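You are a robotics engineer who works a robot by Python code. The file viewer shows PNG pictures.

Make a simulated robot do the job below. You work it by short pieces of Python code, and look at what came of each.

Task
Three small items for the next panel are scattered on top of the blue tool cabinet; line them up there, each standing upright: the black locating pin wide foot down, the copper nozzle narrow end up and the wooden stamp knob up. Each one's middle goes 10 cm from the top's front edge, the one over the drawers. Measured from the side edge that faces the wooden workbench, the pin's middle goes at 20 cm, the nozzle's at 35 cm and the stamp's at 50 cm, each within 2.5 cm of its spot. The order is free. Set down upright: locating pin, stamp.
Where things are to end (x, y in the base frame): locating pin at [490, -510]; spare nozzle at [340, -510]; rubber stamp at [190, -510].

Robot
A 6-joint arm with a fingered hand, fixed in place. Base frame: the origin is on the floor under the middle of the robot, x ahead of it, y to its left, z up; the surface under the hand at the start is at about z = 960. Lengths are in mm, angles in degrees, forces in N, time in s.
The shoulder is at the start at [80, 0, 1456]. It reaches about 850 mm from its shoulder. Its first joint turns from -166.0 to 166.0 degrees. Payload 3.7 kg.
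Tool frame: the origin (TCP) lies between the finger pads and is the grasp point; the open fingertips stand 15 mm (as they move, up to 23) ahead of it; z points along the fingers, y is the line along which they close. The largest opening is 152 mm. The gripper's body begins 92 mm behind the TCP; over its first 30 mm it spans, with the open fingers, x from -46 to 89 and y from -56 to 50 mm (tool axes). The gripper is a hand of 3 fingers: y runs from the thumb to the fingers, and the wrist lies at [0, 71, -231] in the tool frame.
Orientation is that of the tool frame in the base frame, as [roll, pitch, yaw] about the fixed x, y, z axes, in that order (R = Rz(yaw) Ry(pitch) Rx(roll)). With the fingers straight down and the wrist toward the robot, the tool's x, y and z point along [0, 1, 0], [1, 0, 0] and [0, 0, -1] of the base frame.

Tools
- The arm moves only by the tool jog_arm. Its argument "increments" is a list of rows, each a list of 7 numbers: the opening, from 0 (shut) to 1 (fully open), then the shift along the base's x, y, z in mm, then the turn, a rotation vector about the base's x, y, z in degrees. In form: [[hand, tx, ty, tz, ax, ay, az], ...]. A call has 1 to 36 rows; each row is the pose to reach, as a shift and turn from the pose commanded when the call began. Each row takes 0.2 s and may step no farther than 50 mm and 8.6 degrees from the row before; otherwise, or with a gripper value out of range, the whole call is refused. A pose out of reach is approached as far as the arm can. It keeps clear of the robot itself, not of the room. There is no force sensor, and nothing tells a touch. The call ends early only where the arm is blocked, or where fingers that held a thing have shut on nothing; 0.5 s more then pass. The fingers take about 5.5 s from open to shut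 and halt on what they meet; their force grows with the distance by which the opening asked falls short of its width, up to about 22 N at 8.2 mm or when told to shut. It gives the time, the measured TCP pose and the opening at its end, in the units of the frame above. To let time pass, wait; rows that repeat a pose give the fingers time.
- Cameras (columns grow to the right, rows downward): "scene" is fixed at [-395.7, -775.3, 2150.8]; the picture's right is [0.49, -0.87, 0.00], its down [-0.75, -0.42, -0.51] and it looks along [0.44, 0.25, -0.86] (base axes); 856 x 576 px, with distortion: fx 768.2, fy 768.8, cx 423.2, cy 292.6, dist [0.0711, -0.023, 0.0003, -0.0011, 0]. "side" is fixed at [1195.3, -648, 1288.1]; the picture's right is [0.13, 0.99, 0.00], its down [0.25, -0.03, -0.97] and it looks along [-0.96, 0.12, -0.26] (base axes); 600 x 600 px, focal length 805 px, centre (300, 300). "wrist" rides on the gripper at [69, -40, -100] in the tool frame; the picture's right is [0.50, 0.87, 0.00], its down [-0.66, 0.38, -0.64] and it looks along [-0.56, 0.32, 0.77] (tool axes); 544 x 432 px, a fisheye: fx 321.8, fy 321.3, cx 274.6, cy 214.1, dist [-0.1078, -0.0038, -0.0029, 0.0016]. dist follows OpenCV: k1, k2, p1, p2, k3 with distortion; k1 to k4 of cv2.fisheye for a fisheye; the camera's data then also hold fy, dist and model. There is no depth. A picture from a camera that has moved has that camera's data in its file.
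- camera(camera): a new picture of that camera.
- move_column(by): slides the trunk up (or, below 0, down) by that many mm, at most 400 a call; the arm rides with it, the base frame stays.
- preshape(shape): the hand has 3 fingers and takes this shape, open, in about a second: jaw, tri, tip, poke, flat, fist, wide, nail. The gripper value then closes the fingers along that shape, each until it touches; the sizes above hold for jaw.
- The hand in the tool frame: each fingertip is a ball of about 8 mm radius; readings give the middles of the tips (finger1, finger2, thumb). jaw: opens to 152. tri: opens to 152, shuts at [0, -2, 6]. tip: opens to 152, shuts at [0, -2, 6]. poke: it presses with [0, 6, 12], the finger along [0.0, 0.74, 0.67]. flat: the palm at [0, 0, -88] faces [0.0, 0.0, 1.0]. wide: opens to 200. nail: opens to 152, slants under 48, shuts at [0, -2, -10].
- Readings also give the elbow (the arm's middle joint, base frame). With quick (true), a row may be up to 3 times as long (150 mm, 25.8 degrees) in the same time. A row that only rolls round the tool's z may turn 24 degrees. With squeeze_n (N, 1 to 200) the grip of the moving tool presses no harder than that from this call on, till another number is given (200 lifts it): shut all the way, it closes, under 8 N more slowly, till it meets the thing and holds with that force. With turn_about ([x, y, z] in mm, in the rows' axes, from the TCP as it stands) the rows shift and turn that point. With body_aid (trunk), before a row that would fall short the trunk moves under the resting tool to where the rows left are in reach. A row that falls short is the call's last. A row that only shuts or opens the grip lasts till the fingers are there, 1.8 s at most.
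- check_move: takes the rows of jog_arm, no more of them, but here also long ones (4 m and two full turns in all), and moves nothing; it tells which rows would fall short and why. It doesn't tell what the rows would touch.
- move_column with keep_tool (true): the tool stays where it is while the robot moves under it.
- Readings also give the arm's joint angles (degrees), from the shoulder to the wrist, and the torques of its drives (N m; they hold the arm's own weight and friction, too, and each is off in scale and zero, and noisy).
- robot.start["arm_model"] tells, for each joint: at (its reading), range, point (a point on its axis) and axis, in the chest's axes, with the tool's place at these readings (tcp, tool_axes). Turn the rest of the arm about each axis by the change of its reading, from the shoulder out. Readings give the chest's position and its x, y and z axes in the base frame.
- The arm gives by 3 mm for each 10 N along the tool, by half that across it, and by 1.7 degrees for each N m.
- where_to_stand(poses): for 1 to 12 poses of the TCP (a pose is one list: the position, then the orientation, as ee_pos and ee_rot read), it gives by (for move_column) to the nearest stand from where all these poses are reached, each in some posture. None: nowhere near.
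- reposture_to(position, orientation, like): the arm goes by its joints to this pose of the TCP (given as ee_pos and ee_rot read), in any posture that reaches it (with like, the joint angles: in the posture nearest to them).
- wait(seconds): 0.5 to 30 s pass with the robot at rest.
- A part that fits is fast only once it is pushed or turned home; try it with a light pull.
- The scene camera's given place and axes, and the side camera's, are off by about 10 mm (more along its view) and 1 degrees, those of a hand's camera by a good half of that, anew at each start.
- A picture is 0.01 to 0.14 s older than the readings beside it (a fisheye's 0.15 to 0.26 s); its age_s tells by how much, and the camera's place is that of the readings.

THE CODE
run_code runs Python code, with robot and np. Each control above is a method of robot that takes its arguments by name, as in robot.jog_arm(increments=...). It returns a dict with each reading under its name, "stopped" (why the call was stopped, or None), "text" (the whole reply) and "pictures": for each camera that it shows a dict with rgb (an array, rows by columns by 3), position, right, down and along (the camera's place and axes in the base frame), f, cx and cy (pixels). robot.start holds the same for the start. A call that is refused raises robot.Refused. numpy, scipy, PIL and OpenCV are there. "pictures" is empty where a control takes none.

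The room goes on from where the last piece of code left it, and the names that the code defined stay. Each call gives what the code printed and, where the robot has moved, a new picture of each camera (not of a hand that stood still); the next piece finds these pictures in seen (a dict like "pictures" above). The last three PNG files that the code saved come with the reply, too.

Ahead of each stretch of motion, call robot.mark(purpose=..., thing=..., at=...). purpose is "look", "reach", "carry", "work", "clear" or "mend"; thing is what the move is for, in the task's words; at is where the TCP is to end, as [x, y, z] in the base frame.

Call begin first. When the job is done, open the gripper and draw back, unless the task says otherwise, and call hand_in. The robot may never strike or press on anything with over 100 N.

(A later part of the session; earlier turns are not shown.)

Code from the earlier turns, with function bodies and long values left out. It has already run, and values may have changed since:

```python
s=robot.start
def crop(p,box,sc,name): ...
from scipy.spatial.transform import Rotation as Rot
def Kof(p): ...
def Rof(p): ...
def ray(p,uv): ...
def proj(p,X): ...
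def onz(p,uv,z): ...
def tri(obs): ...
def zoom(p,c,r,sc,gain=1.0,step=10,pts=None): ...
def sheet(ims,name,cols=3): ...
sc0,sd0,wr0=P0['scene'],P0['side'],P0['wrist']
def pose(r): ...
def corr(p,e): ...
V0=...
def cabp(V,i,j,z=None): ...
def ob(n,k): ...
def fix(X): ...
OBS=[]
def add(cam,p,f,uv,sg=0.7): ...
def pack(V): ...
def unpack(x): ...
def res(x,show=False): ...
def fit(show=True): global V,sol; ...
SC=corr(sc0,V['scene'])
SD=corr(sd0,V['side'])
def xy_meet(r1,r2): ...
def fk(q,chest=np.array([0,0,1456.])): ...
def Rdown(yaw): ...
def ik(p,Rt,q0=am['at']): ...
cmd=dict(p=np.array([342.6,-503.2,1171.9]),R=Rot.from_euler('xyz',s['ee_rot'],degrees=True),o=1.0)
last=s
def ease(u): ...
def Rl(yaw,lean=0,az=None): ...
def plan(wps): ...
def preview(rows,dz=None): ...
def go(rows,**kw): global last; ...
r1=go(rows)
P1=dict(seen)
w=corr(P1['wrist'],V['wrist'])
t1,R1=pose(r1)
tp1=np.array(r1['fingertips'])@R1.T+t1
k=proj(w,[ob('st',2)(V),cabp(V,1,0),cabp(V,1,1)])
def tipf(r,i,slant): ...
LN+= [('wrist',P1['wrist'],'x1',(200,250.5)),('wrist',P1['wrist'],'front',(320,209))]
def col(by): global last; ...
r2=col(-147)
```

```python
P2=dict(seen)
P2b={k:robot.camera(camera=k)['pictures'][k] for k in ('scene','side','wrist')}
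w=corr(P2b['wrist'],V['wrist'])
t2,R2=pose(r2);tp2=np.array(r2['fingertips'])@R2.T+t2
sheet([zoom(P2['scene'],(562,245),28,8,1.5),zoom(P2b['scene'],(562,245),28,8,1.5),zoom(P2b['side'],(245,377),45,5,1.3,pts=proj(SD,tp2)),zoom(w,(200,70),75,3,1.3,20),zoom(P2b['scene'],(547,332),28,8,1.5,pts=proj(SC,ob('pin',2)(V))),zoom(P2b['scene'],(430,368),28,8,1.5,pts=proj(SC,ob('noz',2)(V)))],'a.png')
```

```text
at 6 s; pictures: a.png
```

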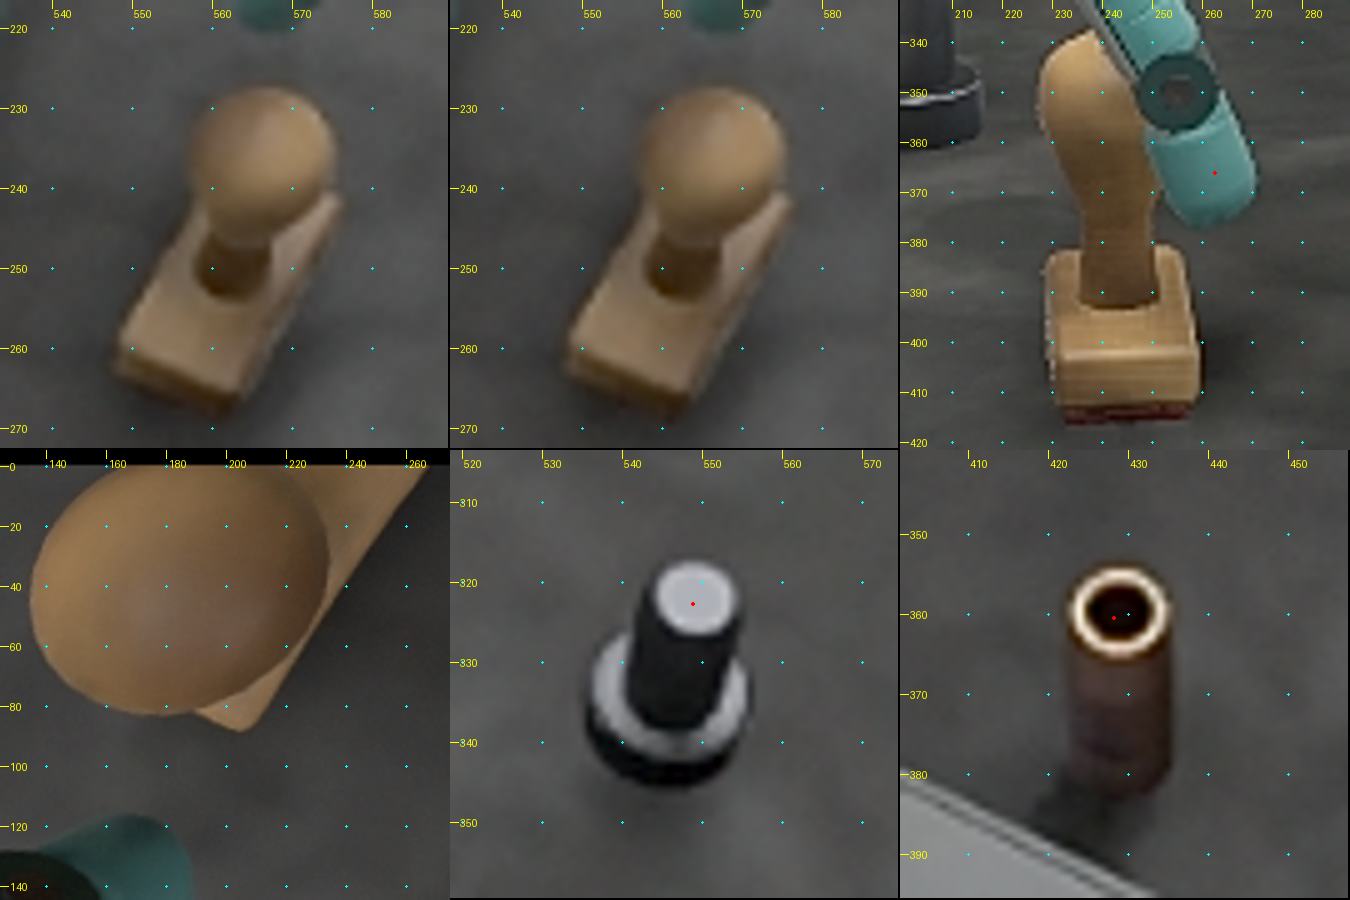

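```python
V0['st2']=np.array([380.,-612])
def ob2(n,m,k): return lambda V: np.array([V[n][0],V[n][1],V['zm'][0]+(V[m][k] if k else 0)])
add('scene',sc0,ob2('st2','st',2),(566.4,236));add('scene',sc0,ob2('st2','st',4),(562.5,250.3),1)
add('side',sd0,ob2('st2','st',2),(242,352),1.2);add('side',sd0,ob2('st2','st',4),(243.5,390.2))
add('wrist',P2b['wrist'],ob2('st2','st',2),(184,38.5),3)
for i,(b,) in enumerate(zip([None,None,(262.3,368)])):
    if b: add('side',sd0,tipf(r2,i,28),b,1)
fit(False)
SC=corr(sc0,V['scene']);SD=corr(sd0,V['side'])
c=[onz(SC,u,975) for u in [(548.3,259.5),(562.5,265),(576.3,241.5)]];print(np.round(c,1),np.degrees(np.arctan2(*(c[2]-c[1])[1::-1])))
print(tp2)
sx,sy=V['st2']
rows=plan([(4,[421,-562,1058],Rl(182),62),(7,[(421+sx)/2,(-562+sy)/2,1066],Rl(182),62),(10,[sx+1,sy+1,1060],Rl(182),62),(14,[sx,sy,1022],Rl(182),62)])
preview(rows)
```

```text
scene [ 0.92  5.54 -5.42 -0.37 -0.51  0.8 ] +- [4.3 4.2 6.4 0.2 0.2 0.2]
side [-0.3   0.71 12.47  0.14 -0.64  0.29] +- [3.  1.7 3.7 0.1 0.2 0.1]
wrist [ 5.21  1.6  12.58 -0.04  0.19  0.11] +- [0.9 1.  1.4 0.1 0.2 0.2]
cab [  21.62  681.13 -858.47 -418.13  968.4     0.14] +- [2.4 1.5 1.6 0.7 1.3 0.2]
zm [958.81] +- [1.4]
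pin [ 215.03 -658.6    55.6    12.08] +- [1.3 1.1 1.  1. ]
noz [  52.71 -519.08   69.97] +- [1.8 1.4 0.9]
st [ 425.33 -557.02   60.97   77.89   17.55] +- [0.7 0.5 1.  1.1 0.8]
tipz [0.57] +- [0.3]
st2 [ 383.5  -614.17] +- [1.3 0.8]
[[ 352.  -600.6  975. ]
 [ 353.4 -627.8  975. ]
 [ 411.7 -629.3  975. ]] -1.448455443548831
[[ 388.7262119  -539.39870543 1018.9       ]
 [ 456.28154185 -536.93956037 1018.4       ]
 [ 424.98538818 -597.76883593 1018.2       ]]
max step 12.9 0.0
62 [ 424. -558. 1028.] [  55.   71.    0.   34.  -22.  -70. -146.] 0.0
62 [ 424. -559. 1039.] [  55.   71.    0.   34.  -22.  -72. -147.] 0.0
62 [ 422. -560. 1050.] [  55.   72.   -0.   35.  -21.  -73. -147.] 0.0
62 [ 421. -562. 1058.] [  55.   73.    0.   34.  -21.  -73. -148.] 0.0
62 [ 417. -568. 1062.] [  56.   75.    0.   32.  -21.  -72. -148.] 0.0
62 [ 409. -578. 1065.] [  57.   78.   -0.   25.  -21.  -69. -148.] 0.0
62 [ 402. -588. 1066.] [  58.   83.    0.   13.  -21.  -62. -146.] 0.5
62 [ 395. -598. 1065.] [  59.   83.    0.   13.  -21.  -61. -147.] 9.2
62 [ 388. -608. 1063.] [  60.   83.    0.   13.  -20.  -59. -148.] 29.7
62 [ 385. -613. 1060.] [  61.   82.   -0.   13.  -20.  -58. -148.] 44.4
62 [ 384. -614. 1052.] [  61.   81.    0.   13.  -20.  -58. -148.] 47.4
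62 [ 384. -614. 1039.] [  61.   80.   -0.   13.  -20.  -56. -147.] 53.1
62 [ 384. -614. 1027.] [  61.   79.    0.   13.  -20.  -55. -147.] 60.2
62 [ 384. -614. 1022.] [  61.   79.   -0.   13.  -21.  -55. -147.] 64.1
would fall short: row 8, 9, 10, 11, 12, 13, 14 (row 8: the arm is stretched; short by 13.0 mm and 0.0 degrees; no clear posture reaches the last pose from here; it does with the tool turned by [-30.0, -1.0, 0.0] degrees about the base axes; with body_aid the robot looks for a place from which the rows are in reach)
fingertips at the last pose, as now bent (base frame): [[349.0, -595.0, 1017.0], [417.0, -593.0, 1017.0], [385.0, -654.0, 1017.0]]
at 6 s; pictures: scene, wrist, side
```

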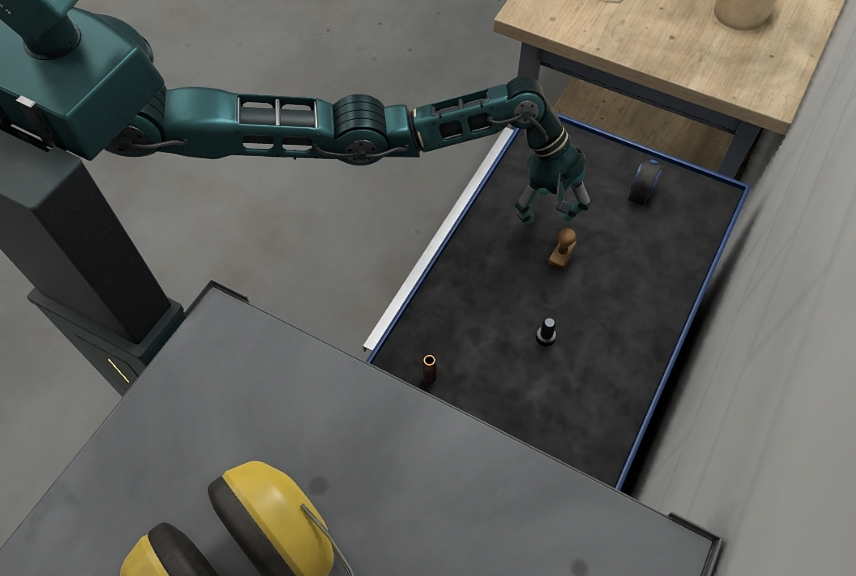

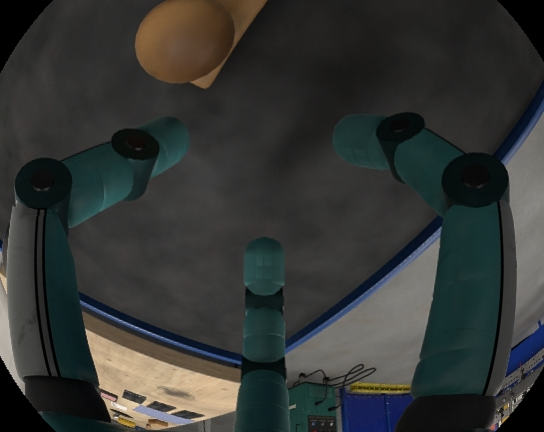

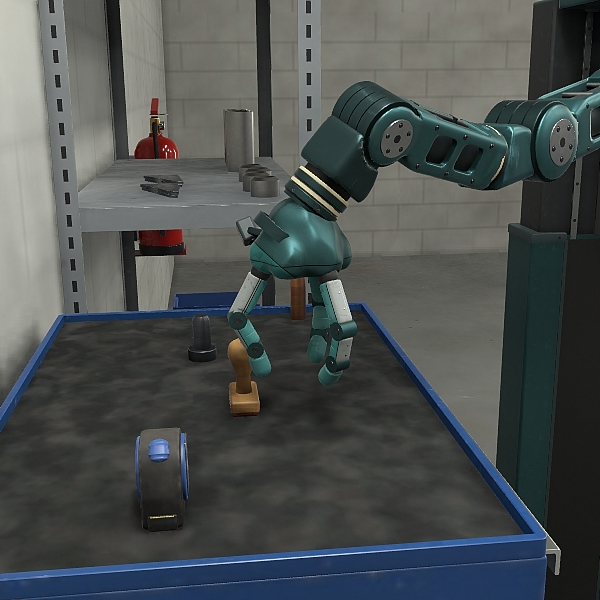

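```python
def clearance(rows,xy,rad):
    out=[]
    for r in rows:
        Rr=(Rot.from_rotvec(np.radians(r[4:]))*cmd['R']).as_matrix()
        tp=(np.array([[.866,.5,0],[-.866,.5,0],[0,-1,0]])*(r[0]*76+8)+[0,0,6])@Rr.T+cmd['p']+r[1:4]
        out.append(np.linalg.norm(tp[:,:2]-xy,axis=1).min()-8-rad)
    return np.round(out,1)
Rg=Rl(184,7,-66)
pg=np.array([sx,sy,1016.5])-Rg.apply([0,0,7])
rows=plan([(5,[413,-589,1023],Rl(183.5,3.5,-66),68),(11,pg,Rg,68)])
print(pg,clearance(rows,[sx,sy],16));preview(rows)
for dy in (0,-3,-6):
    print(dy,ik(np.array([190,-510,1023+147]),(Rot.from_euler('z',dy,degrees=True)*Rg).as_matrix(),[76,42,0,97,-11,-100,-168]))
```

```text
[ 383.15752615 -613.38808579 1023.44782306] [20.2 16.9 13.9 12.6 12.4 11.7 11.4 12.3 14.5 16.6 17.6]
max step 8.7 1.0
63 [ 424. -560. 1023.] [  55.   70.   -0.   33.  -22.  -69. -146.] 0.0
64 [ 422. -567. 1023.] [  56.   71.   -0.   31.  -22.  -67. -146.] 0.0
66 [ 419. -575. 1023.] [  56.   72.   -0.   29.  -22.  -65. -146.] 0.0
67 [ 416. -583. 1023.] [  57.   72.   -0.   27.  -21.  -63. -146.] 0.0
68 [ 413. -589. 1023.] [  57.   73.    0.   27.  -21.  -61. -147.] 0.0
68 [ 409. -594. 1023.] [  58.   72.    0.   28.  -21.  -61. -147.] 0.0
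68 [ 402. -600. 1023.] [  59.   71.   -0.   30.  -20.  -61. -148.] 0.0
68 [ 396. -605. 1023.] [  60.   70.   -0.   32.  -20.  -61. -150.] 0.0
68 [ 390. -609. 1023.] [  60.   69.   -0.   34.  -19.  -61. -151.] 0.0
68 [ 385. -612. 1023.] [  61.   68.   -0.   35.  -19.  -61. -151.] 0.0
68 [ 383. -613. 1023.] [  61.   68.    0.   36.  -19.  -61. -152.] 0.0
every row is in reach
fingertips at the last pose, as now bent (base frame): [[349.0, -596.0, 1014.0], [416.0, -592.0, 1017.0], [386.0, -653.0, 1023.0]]
0 (array([  77.24706224,   37.52582718,    0.        ,  104.26440686,   -4.63220904,  -95.33601195, -172.76925039]), np.float64(1.7563506932219345e-25))
-3 (array([  76.5647009 ,   37.57913988,    0.        ,  104.14488747,   -7.3094103 ,  -95.50747106, -170.48592662]), np.float64(2.0173953920370533e-26))
-6 (array([  75.88855239,   37.67141434,    0.        ,  103.93792146,   -9.97035523,  -95.73680495, -168.20430721]), np.float64(8.048017810681837e-27))
at 6 s; pictures: scene, wrist, side
```

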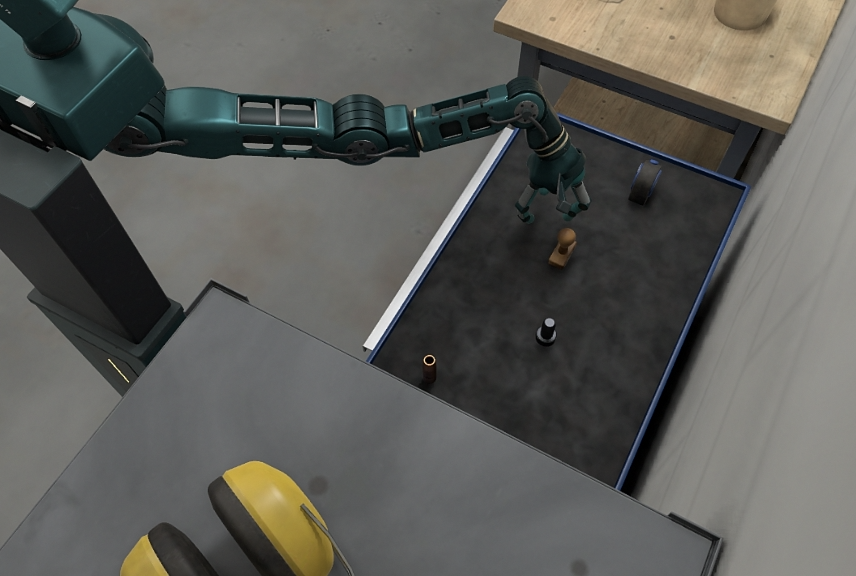

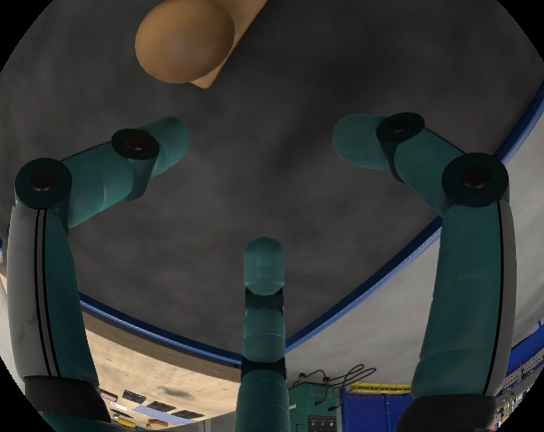

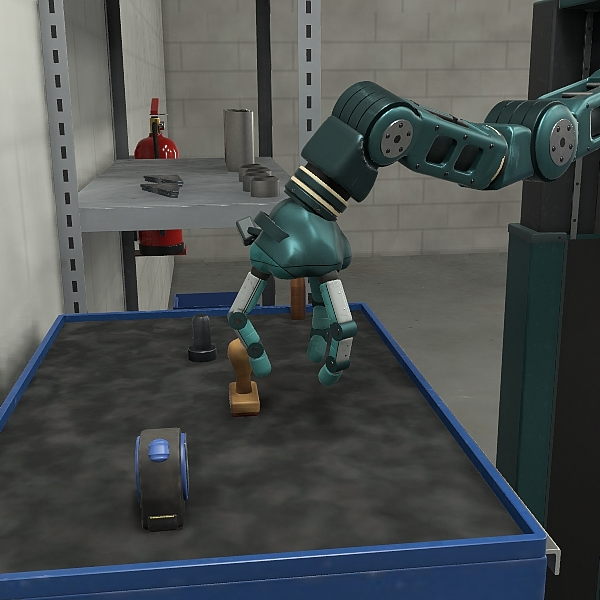

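```python
Rg=Rl(182,6,-64)
pg=np.array([sx,sy,1016])-Rg.apply([0,0,7])
rows=plan([(5,[413,-589,1023],Rl(182,3.7,-64),68),(11,pg,Rg,68)])
print(robot.check_move(increments=rows.tolist())['text'])
robot.mark(purpose='reach',thing='rubber stamp',at=pg.round(1).tolist())
r3=go(rows)
```

```text
every row is in reach
fingertips at the last pose, as now bent (base frame): [[349.0, -595.0, 1014.0], [417.0, -593.0, 1017.0], [385.0, -654.0, 1021.0]]
time_s: 8.9
ee_pos: [383.8, -613.7, 1022.9]
ee_rot: [-174.6, 2.3, -178.0]
opening: 66.3
shape: jaw
fingertips: [[36.2, 20.6, 5.6], [-35.5, 20.6, 5.6], [0.0, -42.1, 6.2]]
joint angles: [60.9, 70.7, 0.0, 30.6, -20.0, -60.2, -148.5]
joint torques: [0.61, 23.36, -0.35, 7.17, -0.14, 0.47, -0.22]
elbow: [242.7, -293.5, 1230.9]
joints allow a turn about the tool's z of: [10.0, -10.0]
trunk travel left (down, up): [-670.0, 170.0]
chest position: [-0.8, -1.0, 1308.6]
chest axes: [[1.0, 0.0, 0.0001], [0.0, 1.0, 0.0002], [-0.0001, -0.0002, 1.0]]
stopped None cmd [ 383.2 -613.5 1023. ]
at 9 s; pictures: scene, wrist, side
```

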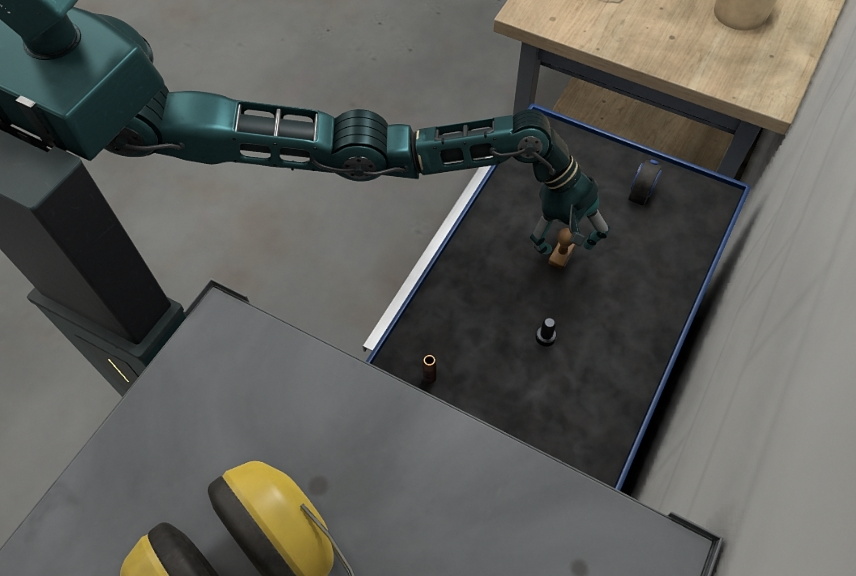

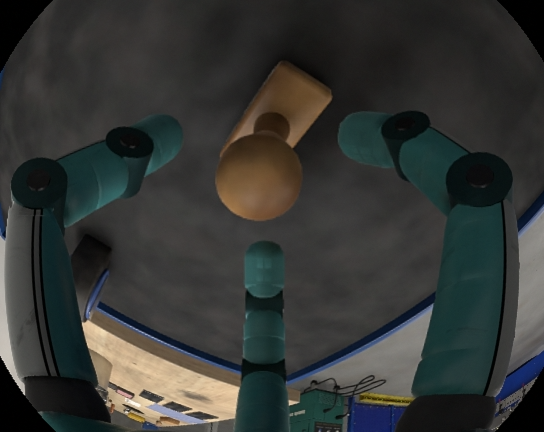

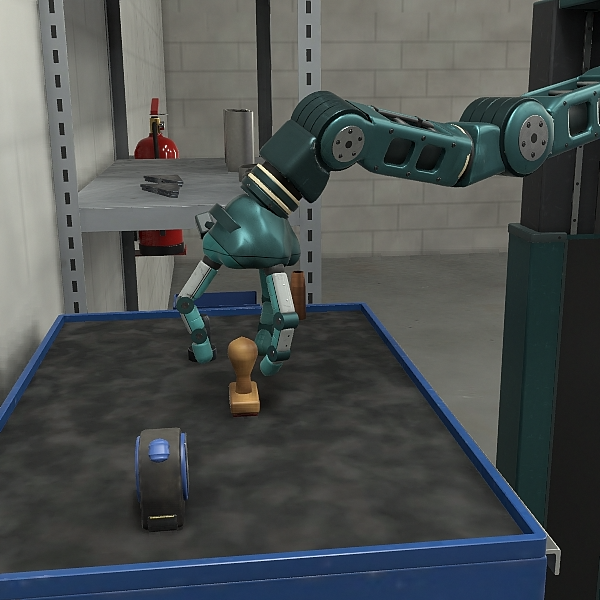

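```python
r4=go([[0,0,0,0,0,0,0]],squeeze_n=10)
```

```text
time_s: 11.1
ee_pos: [383.0, -614.4, 1023.2]
ee_rot: [-174.7, 2.5, -177.9]
opening: 22.7
shape: jaw
fingertips: [[20.0, 11.6, 5.9], [-17.7, 11.4, 5.2], [0.5, -13.8, 5.9]]
joint angles: [60.9, 70.9, 0.0, 30.3, -20.0, -60.2, -148.5]
joint torques: [0.9, 24.16, -0.2, 5.88, -0.25, 0.62, -0.19]
elbow: [242.7, -292.4, 1230.0]
joints allow a turn about the tool's z of: [10.0, -10.0]
trunk travel left (down, up): [-670.0, 170.0]
chest position: [-0.6, -1.0, 1308.6]
chest axes: [[1.0, 0.0, 0.0], [0.0, 1.0, 0.0003], [0.0, -0.0003, 1.0]]
stopped None cmd [ 383.2 -613.5 1023. ]
at 11 s; pictures: scene, wrist, side
```

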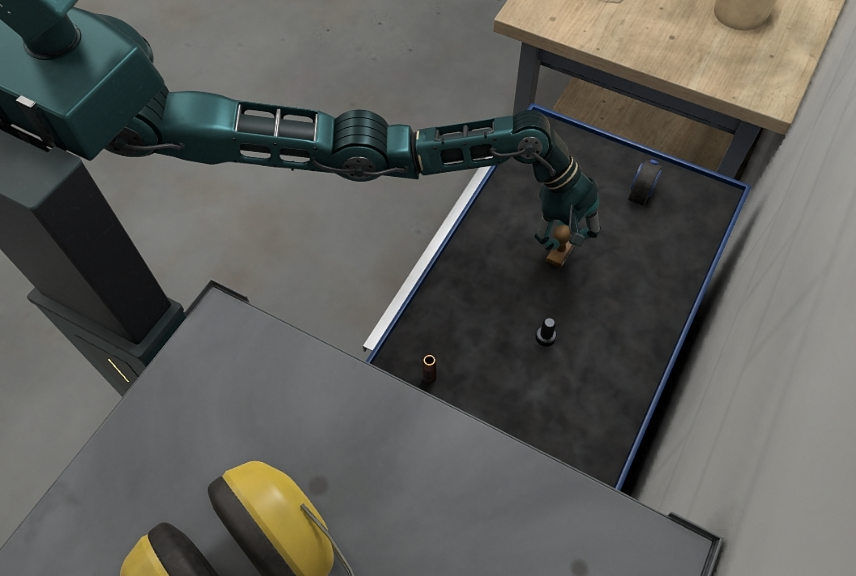

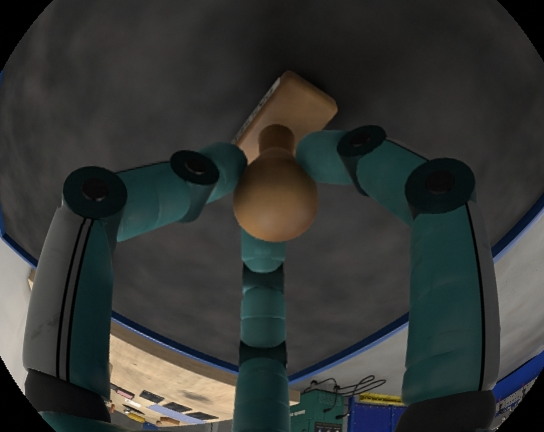

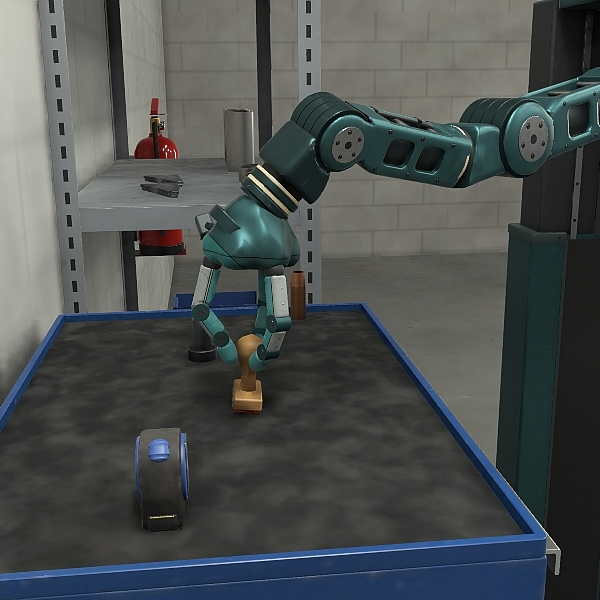

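```python
P4=dict(seen)
sheet([zoom(P4['scene'],(560,245),28,8,1.5),zoom(P4['side'],(247,375),45,5,1.3),zoom(P4['wrist'],(280,155),90,4,1.3,20)],'a.png')
```

```text
at 11 s; pictures: none, as the robot has not moved
```

View /workdir/runs/start0/a.png

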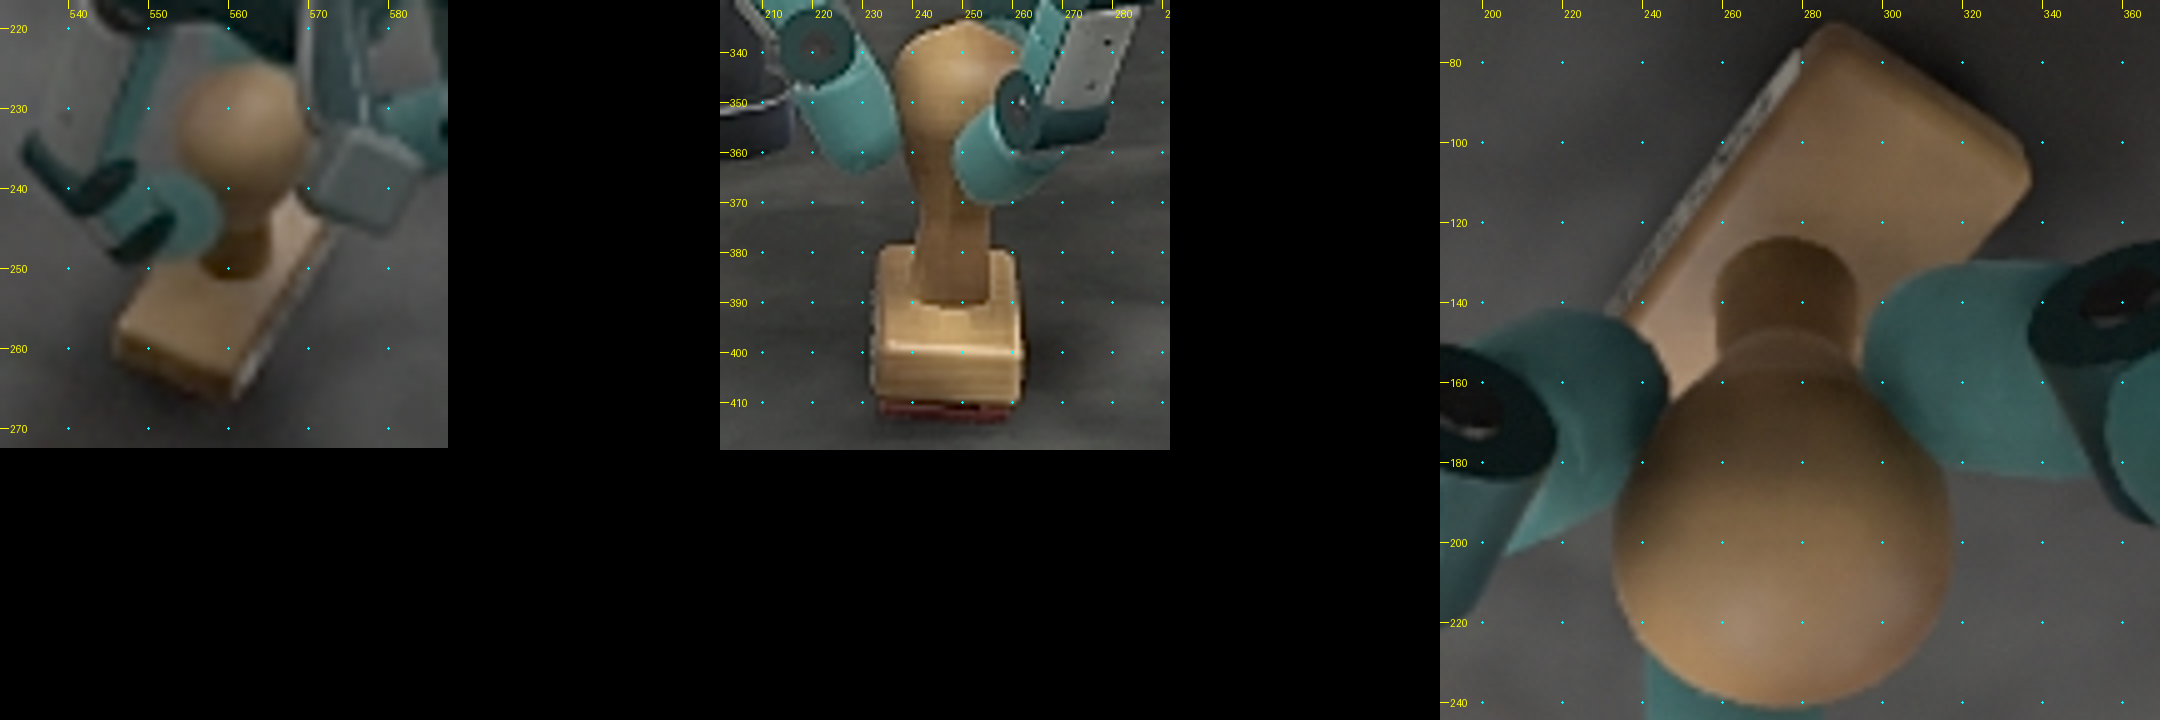

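```python
w=corr(P4['wrist'],V['wrist'])
kn=tri([(SC,(562.3,232.7)),(SD,(250.3,349)),(w,(274.5,199))]);nk=tri([(SC,(560.7,247.8)),(SD,(248,388.8)),(w,(276,140))])
print(kn,nk);ax=kn[0]-nk[0];print(ax,np.linalg.norm(ax));ax/=np.linalg.norm(ax);print(np.degrees(ax[:2]))
t4,R4=pose(r4)
bot=nk[0]-ax*V['st'][4];bot_t=R4.T@(bot-t4);print(bot,bot_t)
Rfix=Rot.from_rotvec(np.cross(ax,[0,0,1]))
Rp=Rot.from_euler('z',-3,degrees=True)*Rfix*cmd['R'];print(Rp.as_euler('xyz',degrees=True))
pp=np.array([190,-510,V['zm'][0]])-Rp.apply(bot_t);print(pp)
p0=cmd['p']
rows=plan([(4,p0+[-8,7,30],cmd['R'],0),(12,pp+[12,-6,32],Rp,0),(16,pp+[0,0,7],Rp,0)])
preview(rows)
```

```text
(array([ 383.36978355, -607.2788201 , 1021.80413862]), [np.float64(1.609097727835899), np.float64(0.9742032451583307), np.float64(2.3953479748246407)]) (array([ 382.76148821, -611.32054028,  977.78934503]), [np.float64(1.2485512560877257), np.float64(1.5088297870647016), np.float64(2.583977866131267)])
[ 0.60829534  4.04172018 44.01479359] 44.20415794781509
[0.78844972 5.23872683]
[ 382.51999745 -612.92508664  960.3156522 ] [ 3.1682055   7.28655585 62.39964381]
[-179.7304321     3.40668627  178.85072443]
[ 189.31249677 -516.98051029 1021.31770261]
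max step 33.2 1.1
0 [ 383. -613. 1028.] [  61.   70.    0.   32.  -20.  -61. -149.] 0.0
0 [ 381. -611. 1038.] [  61.   70.    0.   36.  -19.  -64. -150.] 0.0
0 [ 378. -609. 1048.] [  61.   69.   -0.   39.  -19.  -67. -151.] 0.0
0 [ 375. -607. 1053.] [  61.   68.   -0.   43.  -18.  -69. -152.] 0.0
0 [ 366. -601. 1053.] [  62.   66.   -0.   48.  -17.  -72. -154.] 0.0
0 [ 346. -591. 1053.] [  63.   62.   -0.   57.  -16.  -77. -156.] 0.0
0 [ 320. -579. 1053.] [  65.   58.    0.   67.  -14.  -83. -159.] 0.0
0 [ 290. -564. 1053.] [  68.   54.   -0.   75.  -13.  -88. -162.] 0.0
0 [ 260. -550. 1053.] [  70.   51.    0.   83.  -11.  -93. -164.] 0.0
0 [ 233. -538. 1053.] [  73.   49.   -0.   88.   -9.  -97. -166.] 0.0
0 [ 212. -528. 1053.] [  75.   48.    0.   92.   -8. -100. -167.] 0.0
0 [ 201. -523. 1053.] [  76.   47.    0.   94.   -7. -101. -168.] 0.0
0 [ 197. -521. 1049.] [  77.   46.    0.   95.   -7. -101. -168.] 0.0
0 [ 193. -519. 1041.] [  77.   45.    0.   96.   -6. -101. -168.] 0.0
0 [ 190. -517. 1032.] [  78.   43.    0.   96.   -6. -100. -168.] 0.0
0 [ 189. -517. 1028.] [  78.   43.    0.   96.   -6.  -99. -169.] 0.0
every row is in reach
fingertips at the last pose, as now bent (base frame): [[170.0, -504.0, 1022.0], [208.0, -506.0, 1025.0], [190.0, -531.0, 1023.0]]
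at 11 s; pictures: scene, wrist, side
```

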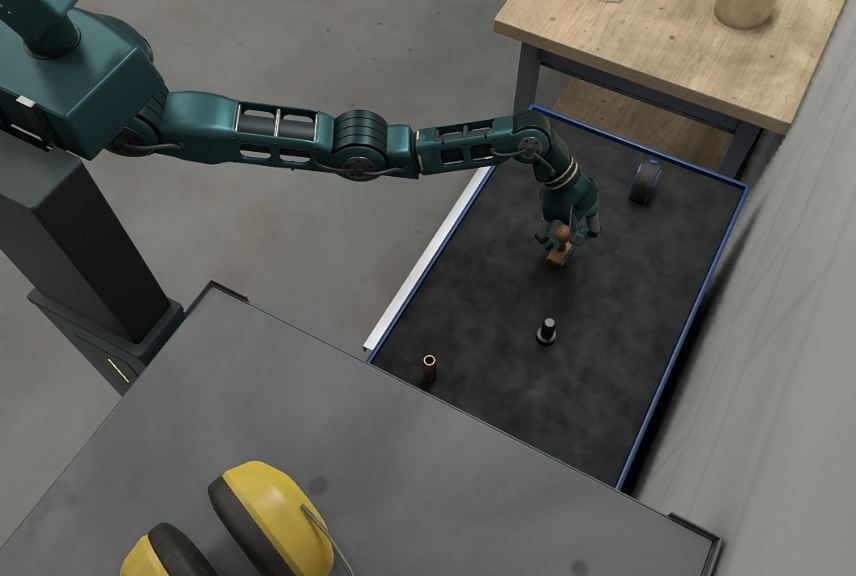

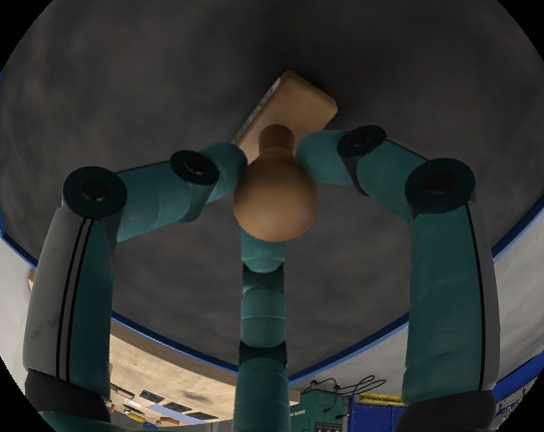

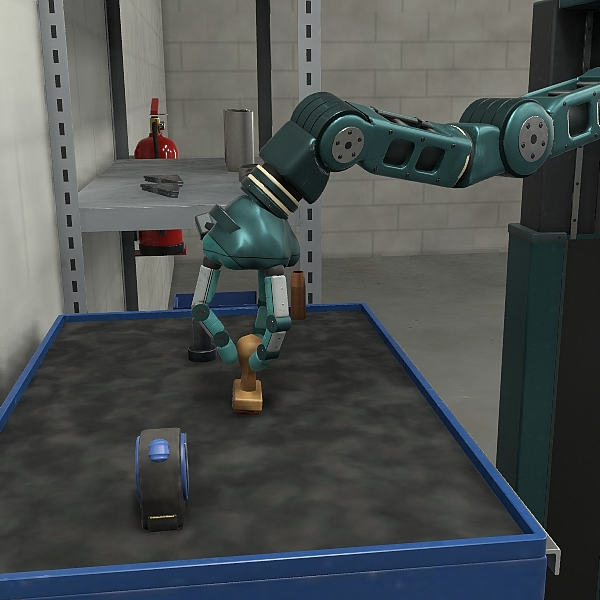

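```python
robot.mark(purpose='carry',thing='rubber stamp',at=pp.round(1).tolist())
r5=go(rows)
P5={k:robot.camera(camera=k)['pictures'][k] for k in ('scene','side','wrist')}
X=[[190,-510,959],[190,-510,1000]]
sheet([zoom(P5['scene'],proj(SC,X)[1],28,8,1.5,pts=proj(SC,X)[:1]),zoom(P5['side'],proj(SD,X)[1],37,6,1.3,pts=proj(SD,X)[:1]),zoom(P5['wrist'],(280,155),90,3,1.3,20)],'a.png')
```

```text
time_s: 14.8
ee_pos: [190.4, -517.1, 1028.1]
ee_rot: [-179.7, 3.3, 179.2]
opening: 22.0
shape: jaw
fingertips: [[19.7, 11.6, 4.4], [-17.6, 9.6, 4.9], [-0.6, -12.6, 5.0]]
joint angles: [77.6, 42.8, 0.0, 96.7, -6.2, -99.3, -168.7]
joint torques: [0.16, 18.32, -0.09, 4.84, -0.03, 0.56, -0.15]
elbow: [133.9, -249.3, 1082.1]
joints allow a turn about the tool's z of: [60.0, 0.0]
trunk travel left (down, up): [-670.0, 170.0]
chest position: [-0.7, -1.0, 1308.6]
chest axes: [[1.0, 0.0, 0.0], [0.0, 1.0, 0.0002], [0.0, -0.0002, 1.0]]
stopped None cmd [ 189.3 -517.  1028.3]
at 15 s; pictures: scene, wrist, side, a.png
```

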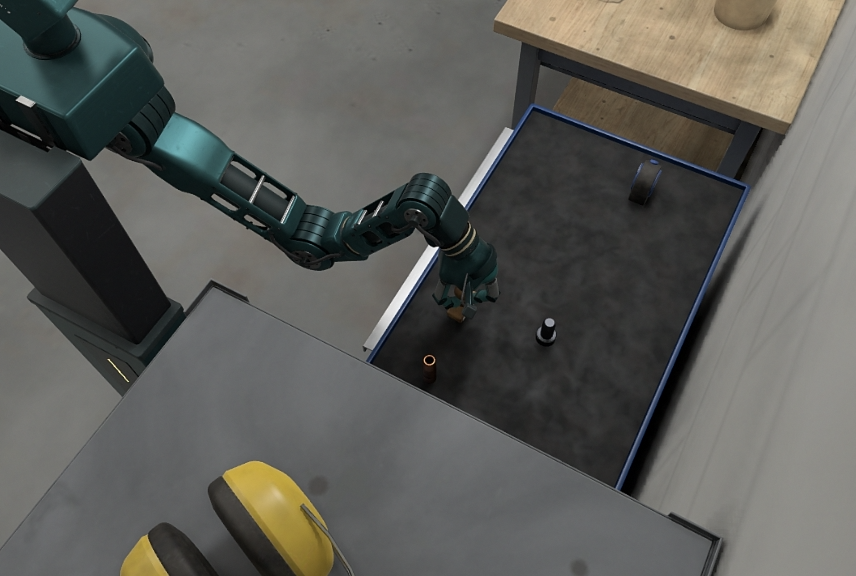

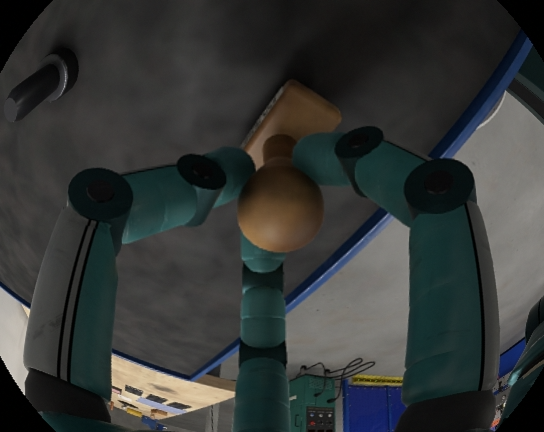

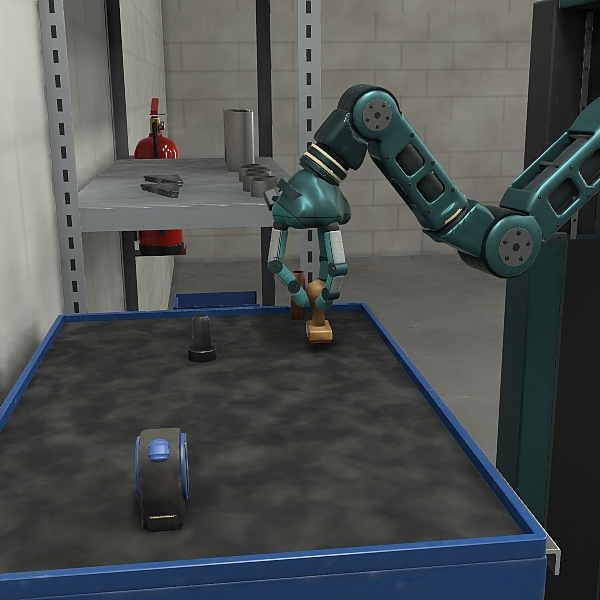

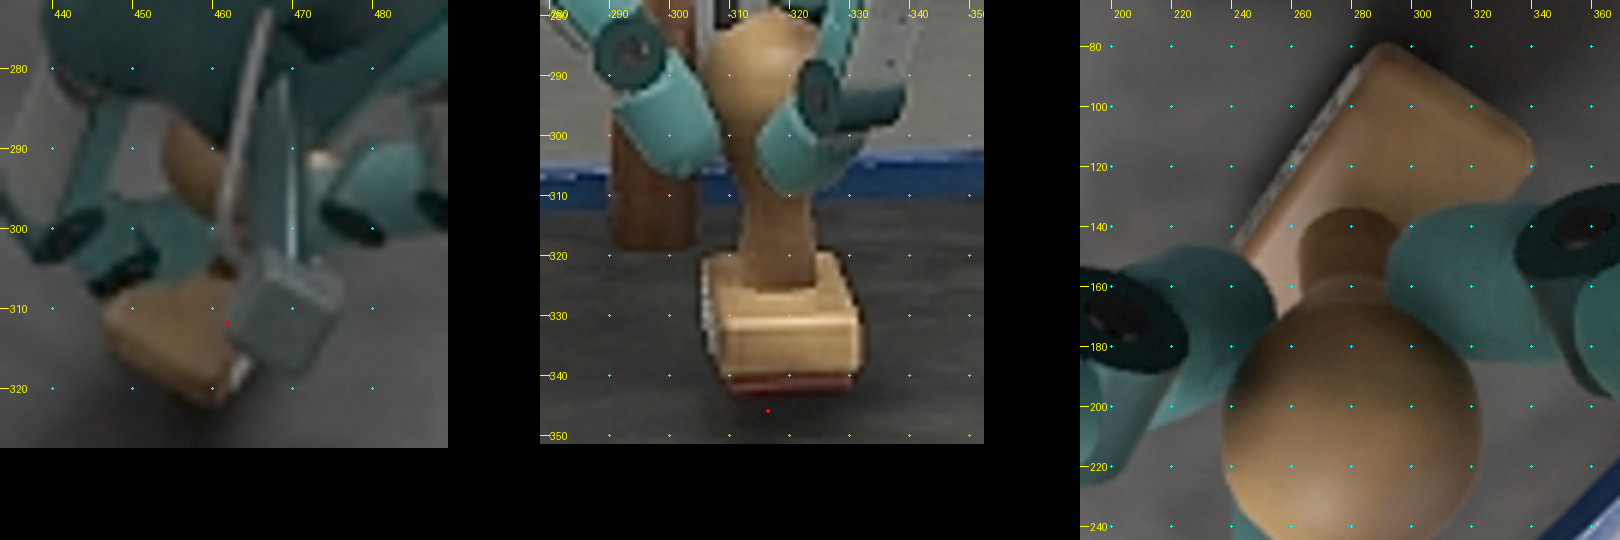

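```python
w=corr(P5['wrist'],V['wrist'])
kn=tri([(SC,(462.8,290)),(SD,(317.2,291.7)),(w,(280,209))]);nk=tri([(SD,(318.3,324.3)),(w,(279,150))])
print(kn,nk);ax=kn[0]-nk[0];ax/=np.linalg.norm(ax);print(np.degrees(ax[:2]))
def onx(p,uv,x):
    o,d=ray(p,uv);return o+d*(x-o[0])/d[0]
print(onx(SD,(318.3,324.3),190.5),onx(SD,(317,278.8),190.5),onx(SD,(320.3,342.8),190.5+28), 'ref',onx(SD,(306,429),425.3+28),onx(SD,(245,415.8),383.5+28))
print(proj(w,[ob('pin',2)(V),ob('pin',3)(V)]))
sheet([zoom(w,(42,85),42,8,1.8,pts=proj(w,[ob('pin',2)(V),ob('pin',3)(V)]))],'b.png')
```

```text
(array([ 190.1727408 , -509.05737998, 1031.77233816]), [np.float64(1.562799778354914), np.float64(0.39398477531728204), np.float64(1.7468246100532567)]) (array([ 190.93950882, -508.93126704,  988.39154464]), [np.float64(1.1948184564435715), np.float64(1.1948184564435997)])
[-1.01255697 -0.16653868]
[ 190.5        -507.72150902  988.59619908] [ 190.5        -509.27476693 1049.26572039] [ 218.5        -509.13085895  972.36153124] ref [ 453.3        -556.99048644  959.77475102] [ 411.5        -614.94064689  959.60242891]
[[  6.38084181 114.38418577]
 [ 47.14392665  80.41752217]]
at 15 s; pictures: b.png
```

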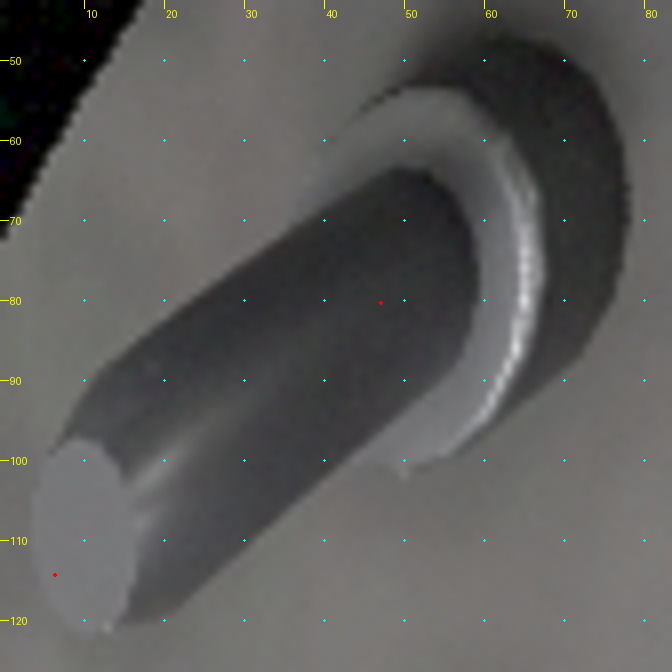

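```python
pd=cmd['p']+[-0.7,-1.2,-13]
robot.mark(purpose='carry',thing='rubber stamp',at=pd.round(1).tolist())
r6=go(plan([(4,pd,cmd['R'],0)]))
robot.mark(purpose='clear',thing='rubber stamp',at=pd.round(1).tolist())
r7=go([[56/152,0,0,0,0,0,0]])
P7={k:robot.camera(camera=k)['pictures'][k] for k in ('scene','side','wrist')}
sheet([zoom(P7['scene'],proj(SC,X)[1],28,8,1.5,pts=proj(SC,X)[:1]),zoom(P7['side'],proj(SD,X)[1],37,6,1.3,pts=proj(SD,X)[:1]),zoom(P7['wrist'],(280,155),90,3,1.3,20)],'a.png')
```

```text
time_s: 16.1
ee_pos: [189.6, -518.1, 1017.1]
ee_rot: [-179.7, 3.3, 179.2]
opening: 21.9
shape: jaw
fingertips: [[19.7, 11.6, 4.4], [-17.6, 9.6, 4.9], [-0.6, -12.6, 5.0]]
joint angles: [77.7, 41.7, 0.0, 95.7, -6.1, -97.2, -168.6]
joint torques: [0.71, 16.98, -0.63, 3.71, -0.14, 0.3, -0.15]
elbow: [132.9, -246.1, 1074.5]
joints allow a turn about the tool's z of: [60.0, 0.0]
trunk travel left (down, up): [-670.0, 170.0]
chest position: [-0.6, -0.8, 1308.6]
chest axes: [[1.0, 0.0001, -0.0001], [-0.0001, 1.0, 0.0001], [0.0001, -0.0001, 1.0]]
stopped None cmd [ 188.6 -518.2 1015.3]
time_s: 17.5
ee_pos: [189.6, -519.0, 1016.5]
ee_rot: [-179.7, 3.3, 179.2]
opening: 56.8
shape: jaw
fingertips: [[31.7, 18.9, 5.5], [-30.6, 18.2, 6.0], [0.1, -35.3, 6.5]]
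joint angles: [77.7, 41.6, 0.0, 95.8, -6.1, -97.2, -168.6]
joint torques: [0.38, 18.05, -1.27, 5.54, -0.04, 0.48, -0.14]
elbow: [132.9, -246.1, 1074.5]
joints allow a turn about the tool's z of: [60.0, 0.0]
trunk travel left (down, up): [-670.0, 170.0]
chest position: [-0.7, -0.9, 1308.6]
chest axes: [[1.0, 0.0, 0.0], [0.0, 1.0, 0.0002], [0.0, -0.0002, 1.0]]
stopped None cmd [ 188.6 -518.2 1015.3]
at 18 s; pictures: scene, wrist, side, a.png
```

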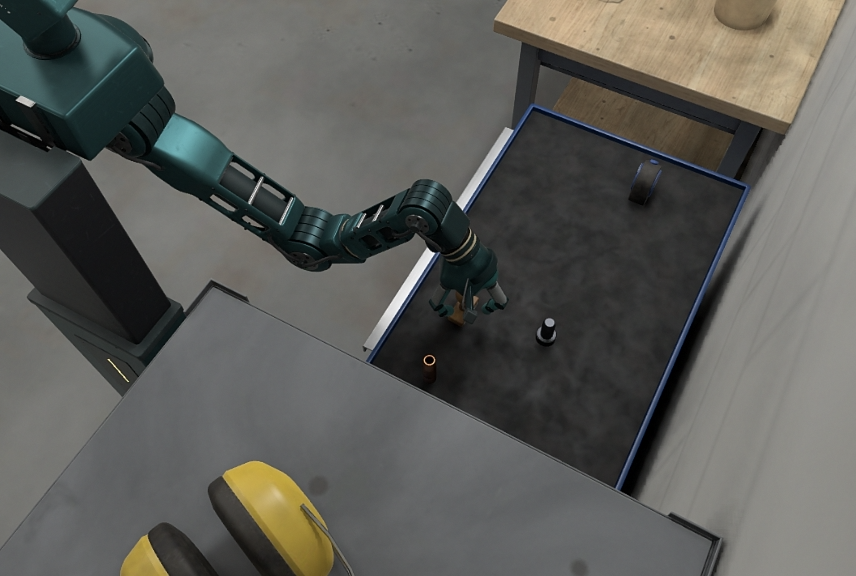

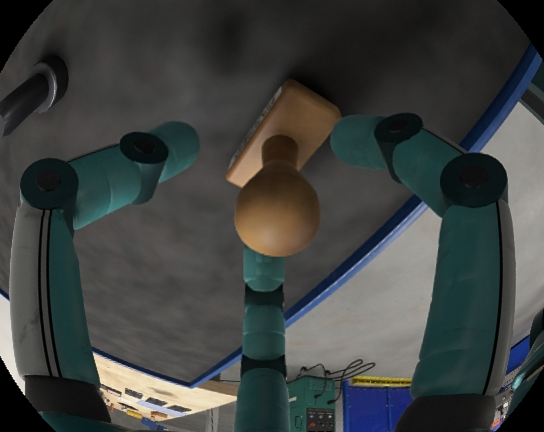

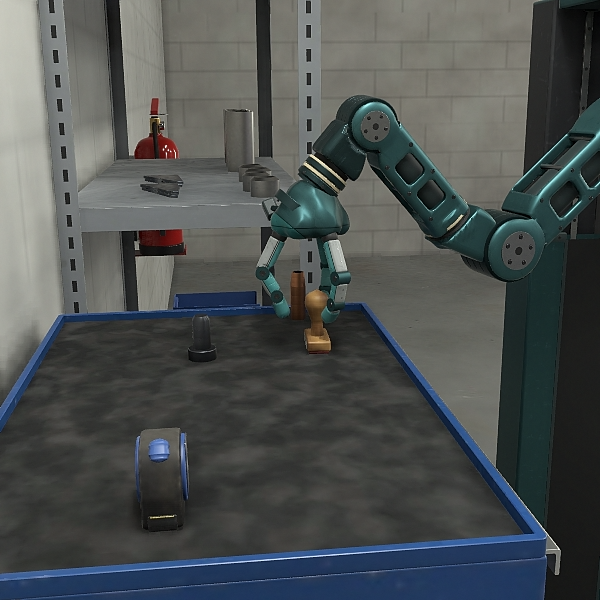

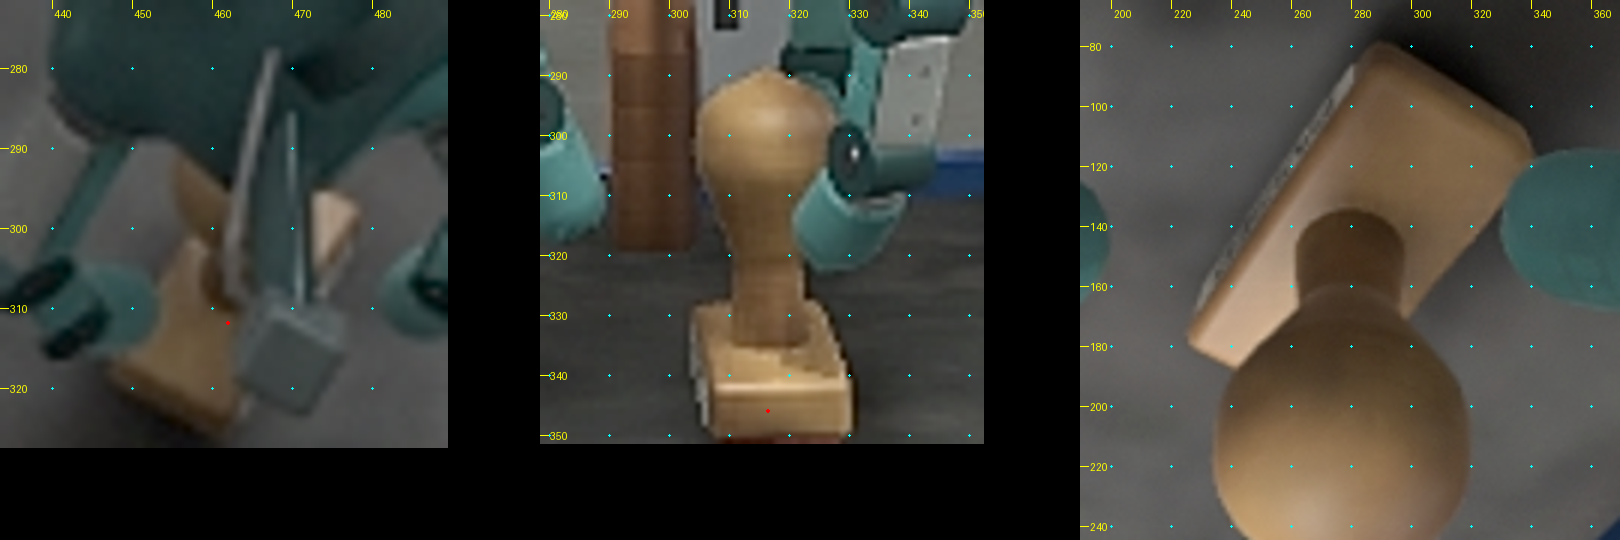

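```python
add('wrist',P5['wrist'],ob('pin',2),(10,109.3),1.5);add('wrist',P5['wrist'],ob('pin',3),(50.5,77.3),2)
V0['st3']=np.array([190.,-510])
add('side',sd0,ob2('st3','st',2),(316.2,301.7),1);add('side',sd0,ob2('st3','st',4),(316.8,334));add('side',sd0,ob2('st3','st',3),(316.2,288.6))
add('wrist',P7['wrist'],ob2('st3','st',2),(276.5,213),3);add('wrist',P7['wrist'],ob2('st3','st',4),(279.5,150.5),1.5)
fit(False);SC=corr(sc0,V['scene']);SD=corr(sd0,V['side'])
nx,ny=V['noz'][:2]
rows=plan([(2,[190,-512,1028],cmd['R'],56),(6,[186,-511,1066],Rl(177),56),(14,[nx,ny,1060],Rl(158),56)])
ck=robot.check_move(increments=rows.tolist());print(ck['text'])
if 'every row is in reach' in ck['text']:
    robot.mark(purpose='reach',thing='spare nozzle',at=[round(nx,1),round(ny,1),1005])
    r8=go(rows)
    P8={k:robot.camera(camera=k)['pictures'][k] for k in ('scene','side','wrist')}
    w=corr(P8['wrist'],V['wrist']);k=proj(w,[ob('noz',2)(V),ob('noz',0)(V)]);print(k)
    sheet([zoom(w,k.mean(0),75,6,1.5,pts=k)],'a.png')
```

```text
scene [  1.46   6.48 -15.15  -0.4   -0.57   0.68] +- [4.2 4.2 4.9 0.2 0.2 0.2]
side [ 1.9   1.03  7.52  0.15 -0.8   0.28] +- [2.4 1.6 3.2 0.1 0.2 0.1]
wrist [ 5.27  2.72 11.03  0.07  0.19  0.02] +- [0.8 1.  1.2 0.1 0.2 0.2]
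cab [  18.43  683.07 -861.04 -417.58  967.54    0.28] +- [2.  1.3 1.3 0.6 1.3 0.2]
zm [957.85] +- [1.3]
pin [ 213.79 -659.95   55.65   12.06] +- [0.9 0.8 1.  1. ]
noz [  50.07 -519.97   70.51] +- [1.4 1.1 0.9]
st [ 425.71 -557.27   61.32   78.58   17.66] +- [0.6 0.5 0.9 0.9 0.7]
tipz [0.44] +- [0.3]
st2 [ 383.4  -614.87] +- [1.3 0.7]
st3 [ 190.87 -511.45] +- [0.9 0.7]
every row is in reach
fingertips at the last pose, as now bent (base frame): [[28.0, -490.0, 1055.0], [86.0, -515.0, 1055.0], [37.0, -553.0, 1055.0]]
time_s: 20.8
ee_pos: [51.0, -518.8, 1060.9]
ee_rot: [179.9, 0.1, 157.8]
opening: 57.2
shape: jaw
fingertips: [[31.8, 18.6, 5.6], [-30.6, 18.2, 6.0], [0.1, -35.3, 6.5]]
joint angles: [90.5, 46.6, 0.0, 97.6, -14.2, -105.7, -166.9]
joint torques: [0.35, 18.8, -0.5, 4.24, -0.14, 0.4, -0.17]
elbow: [78.4, -272.7, 1099.4]
joints allow a turn about the tool's z of: [40.0, 0.0]
trunk travel left (down, up): [-670.0, 170.0]
chest position: [-0.6, -0.9, 1308.6]
chest axes: [[1.0, 0.0, -0.0001], [0.0, 1.0, 0.0001], [0.0001, -0.0001, 1.0]]
stopped None cmd [  50.1 -520.  1060. ]
[[260.25604562 152.37587063]
 [264.50211473 100.85796189]]
at 21 s; pictures: scene, wrist, side, a.png
```

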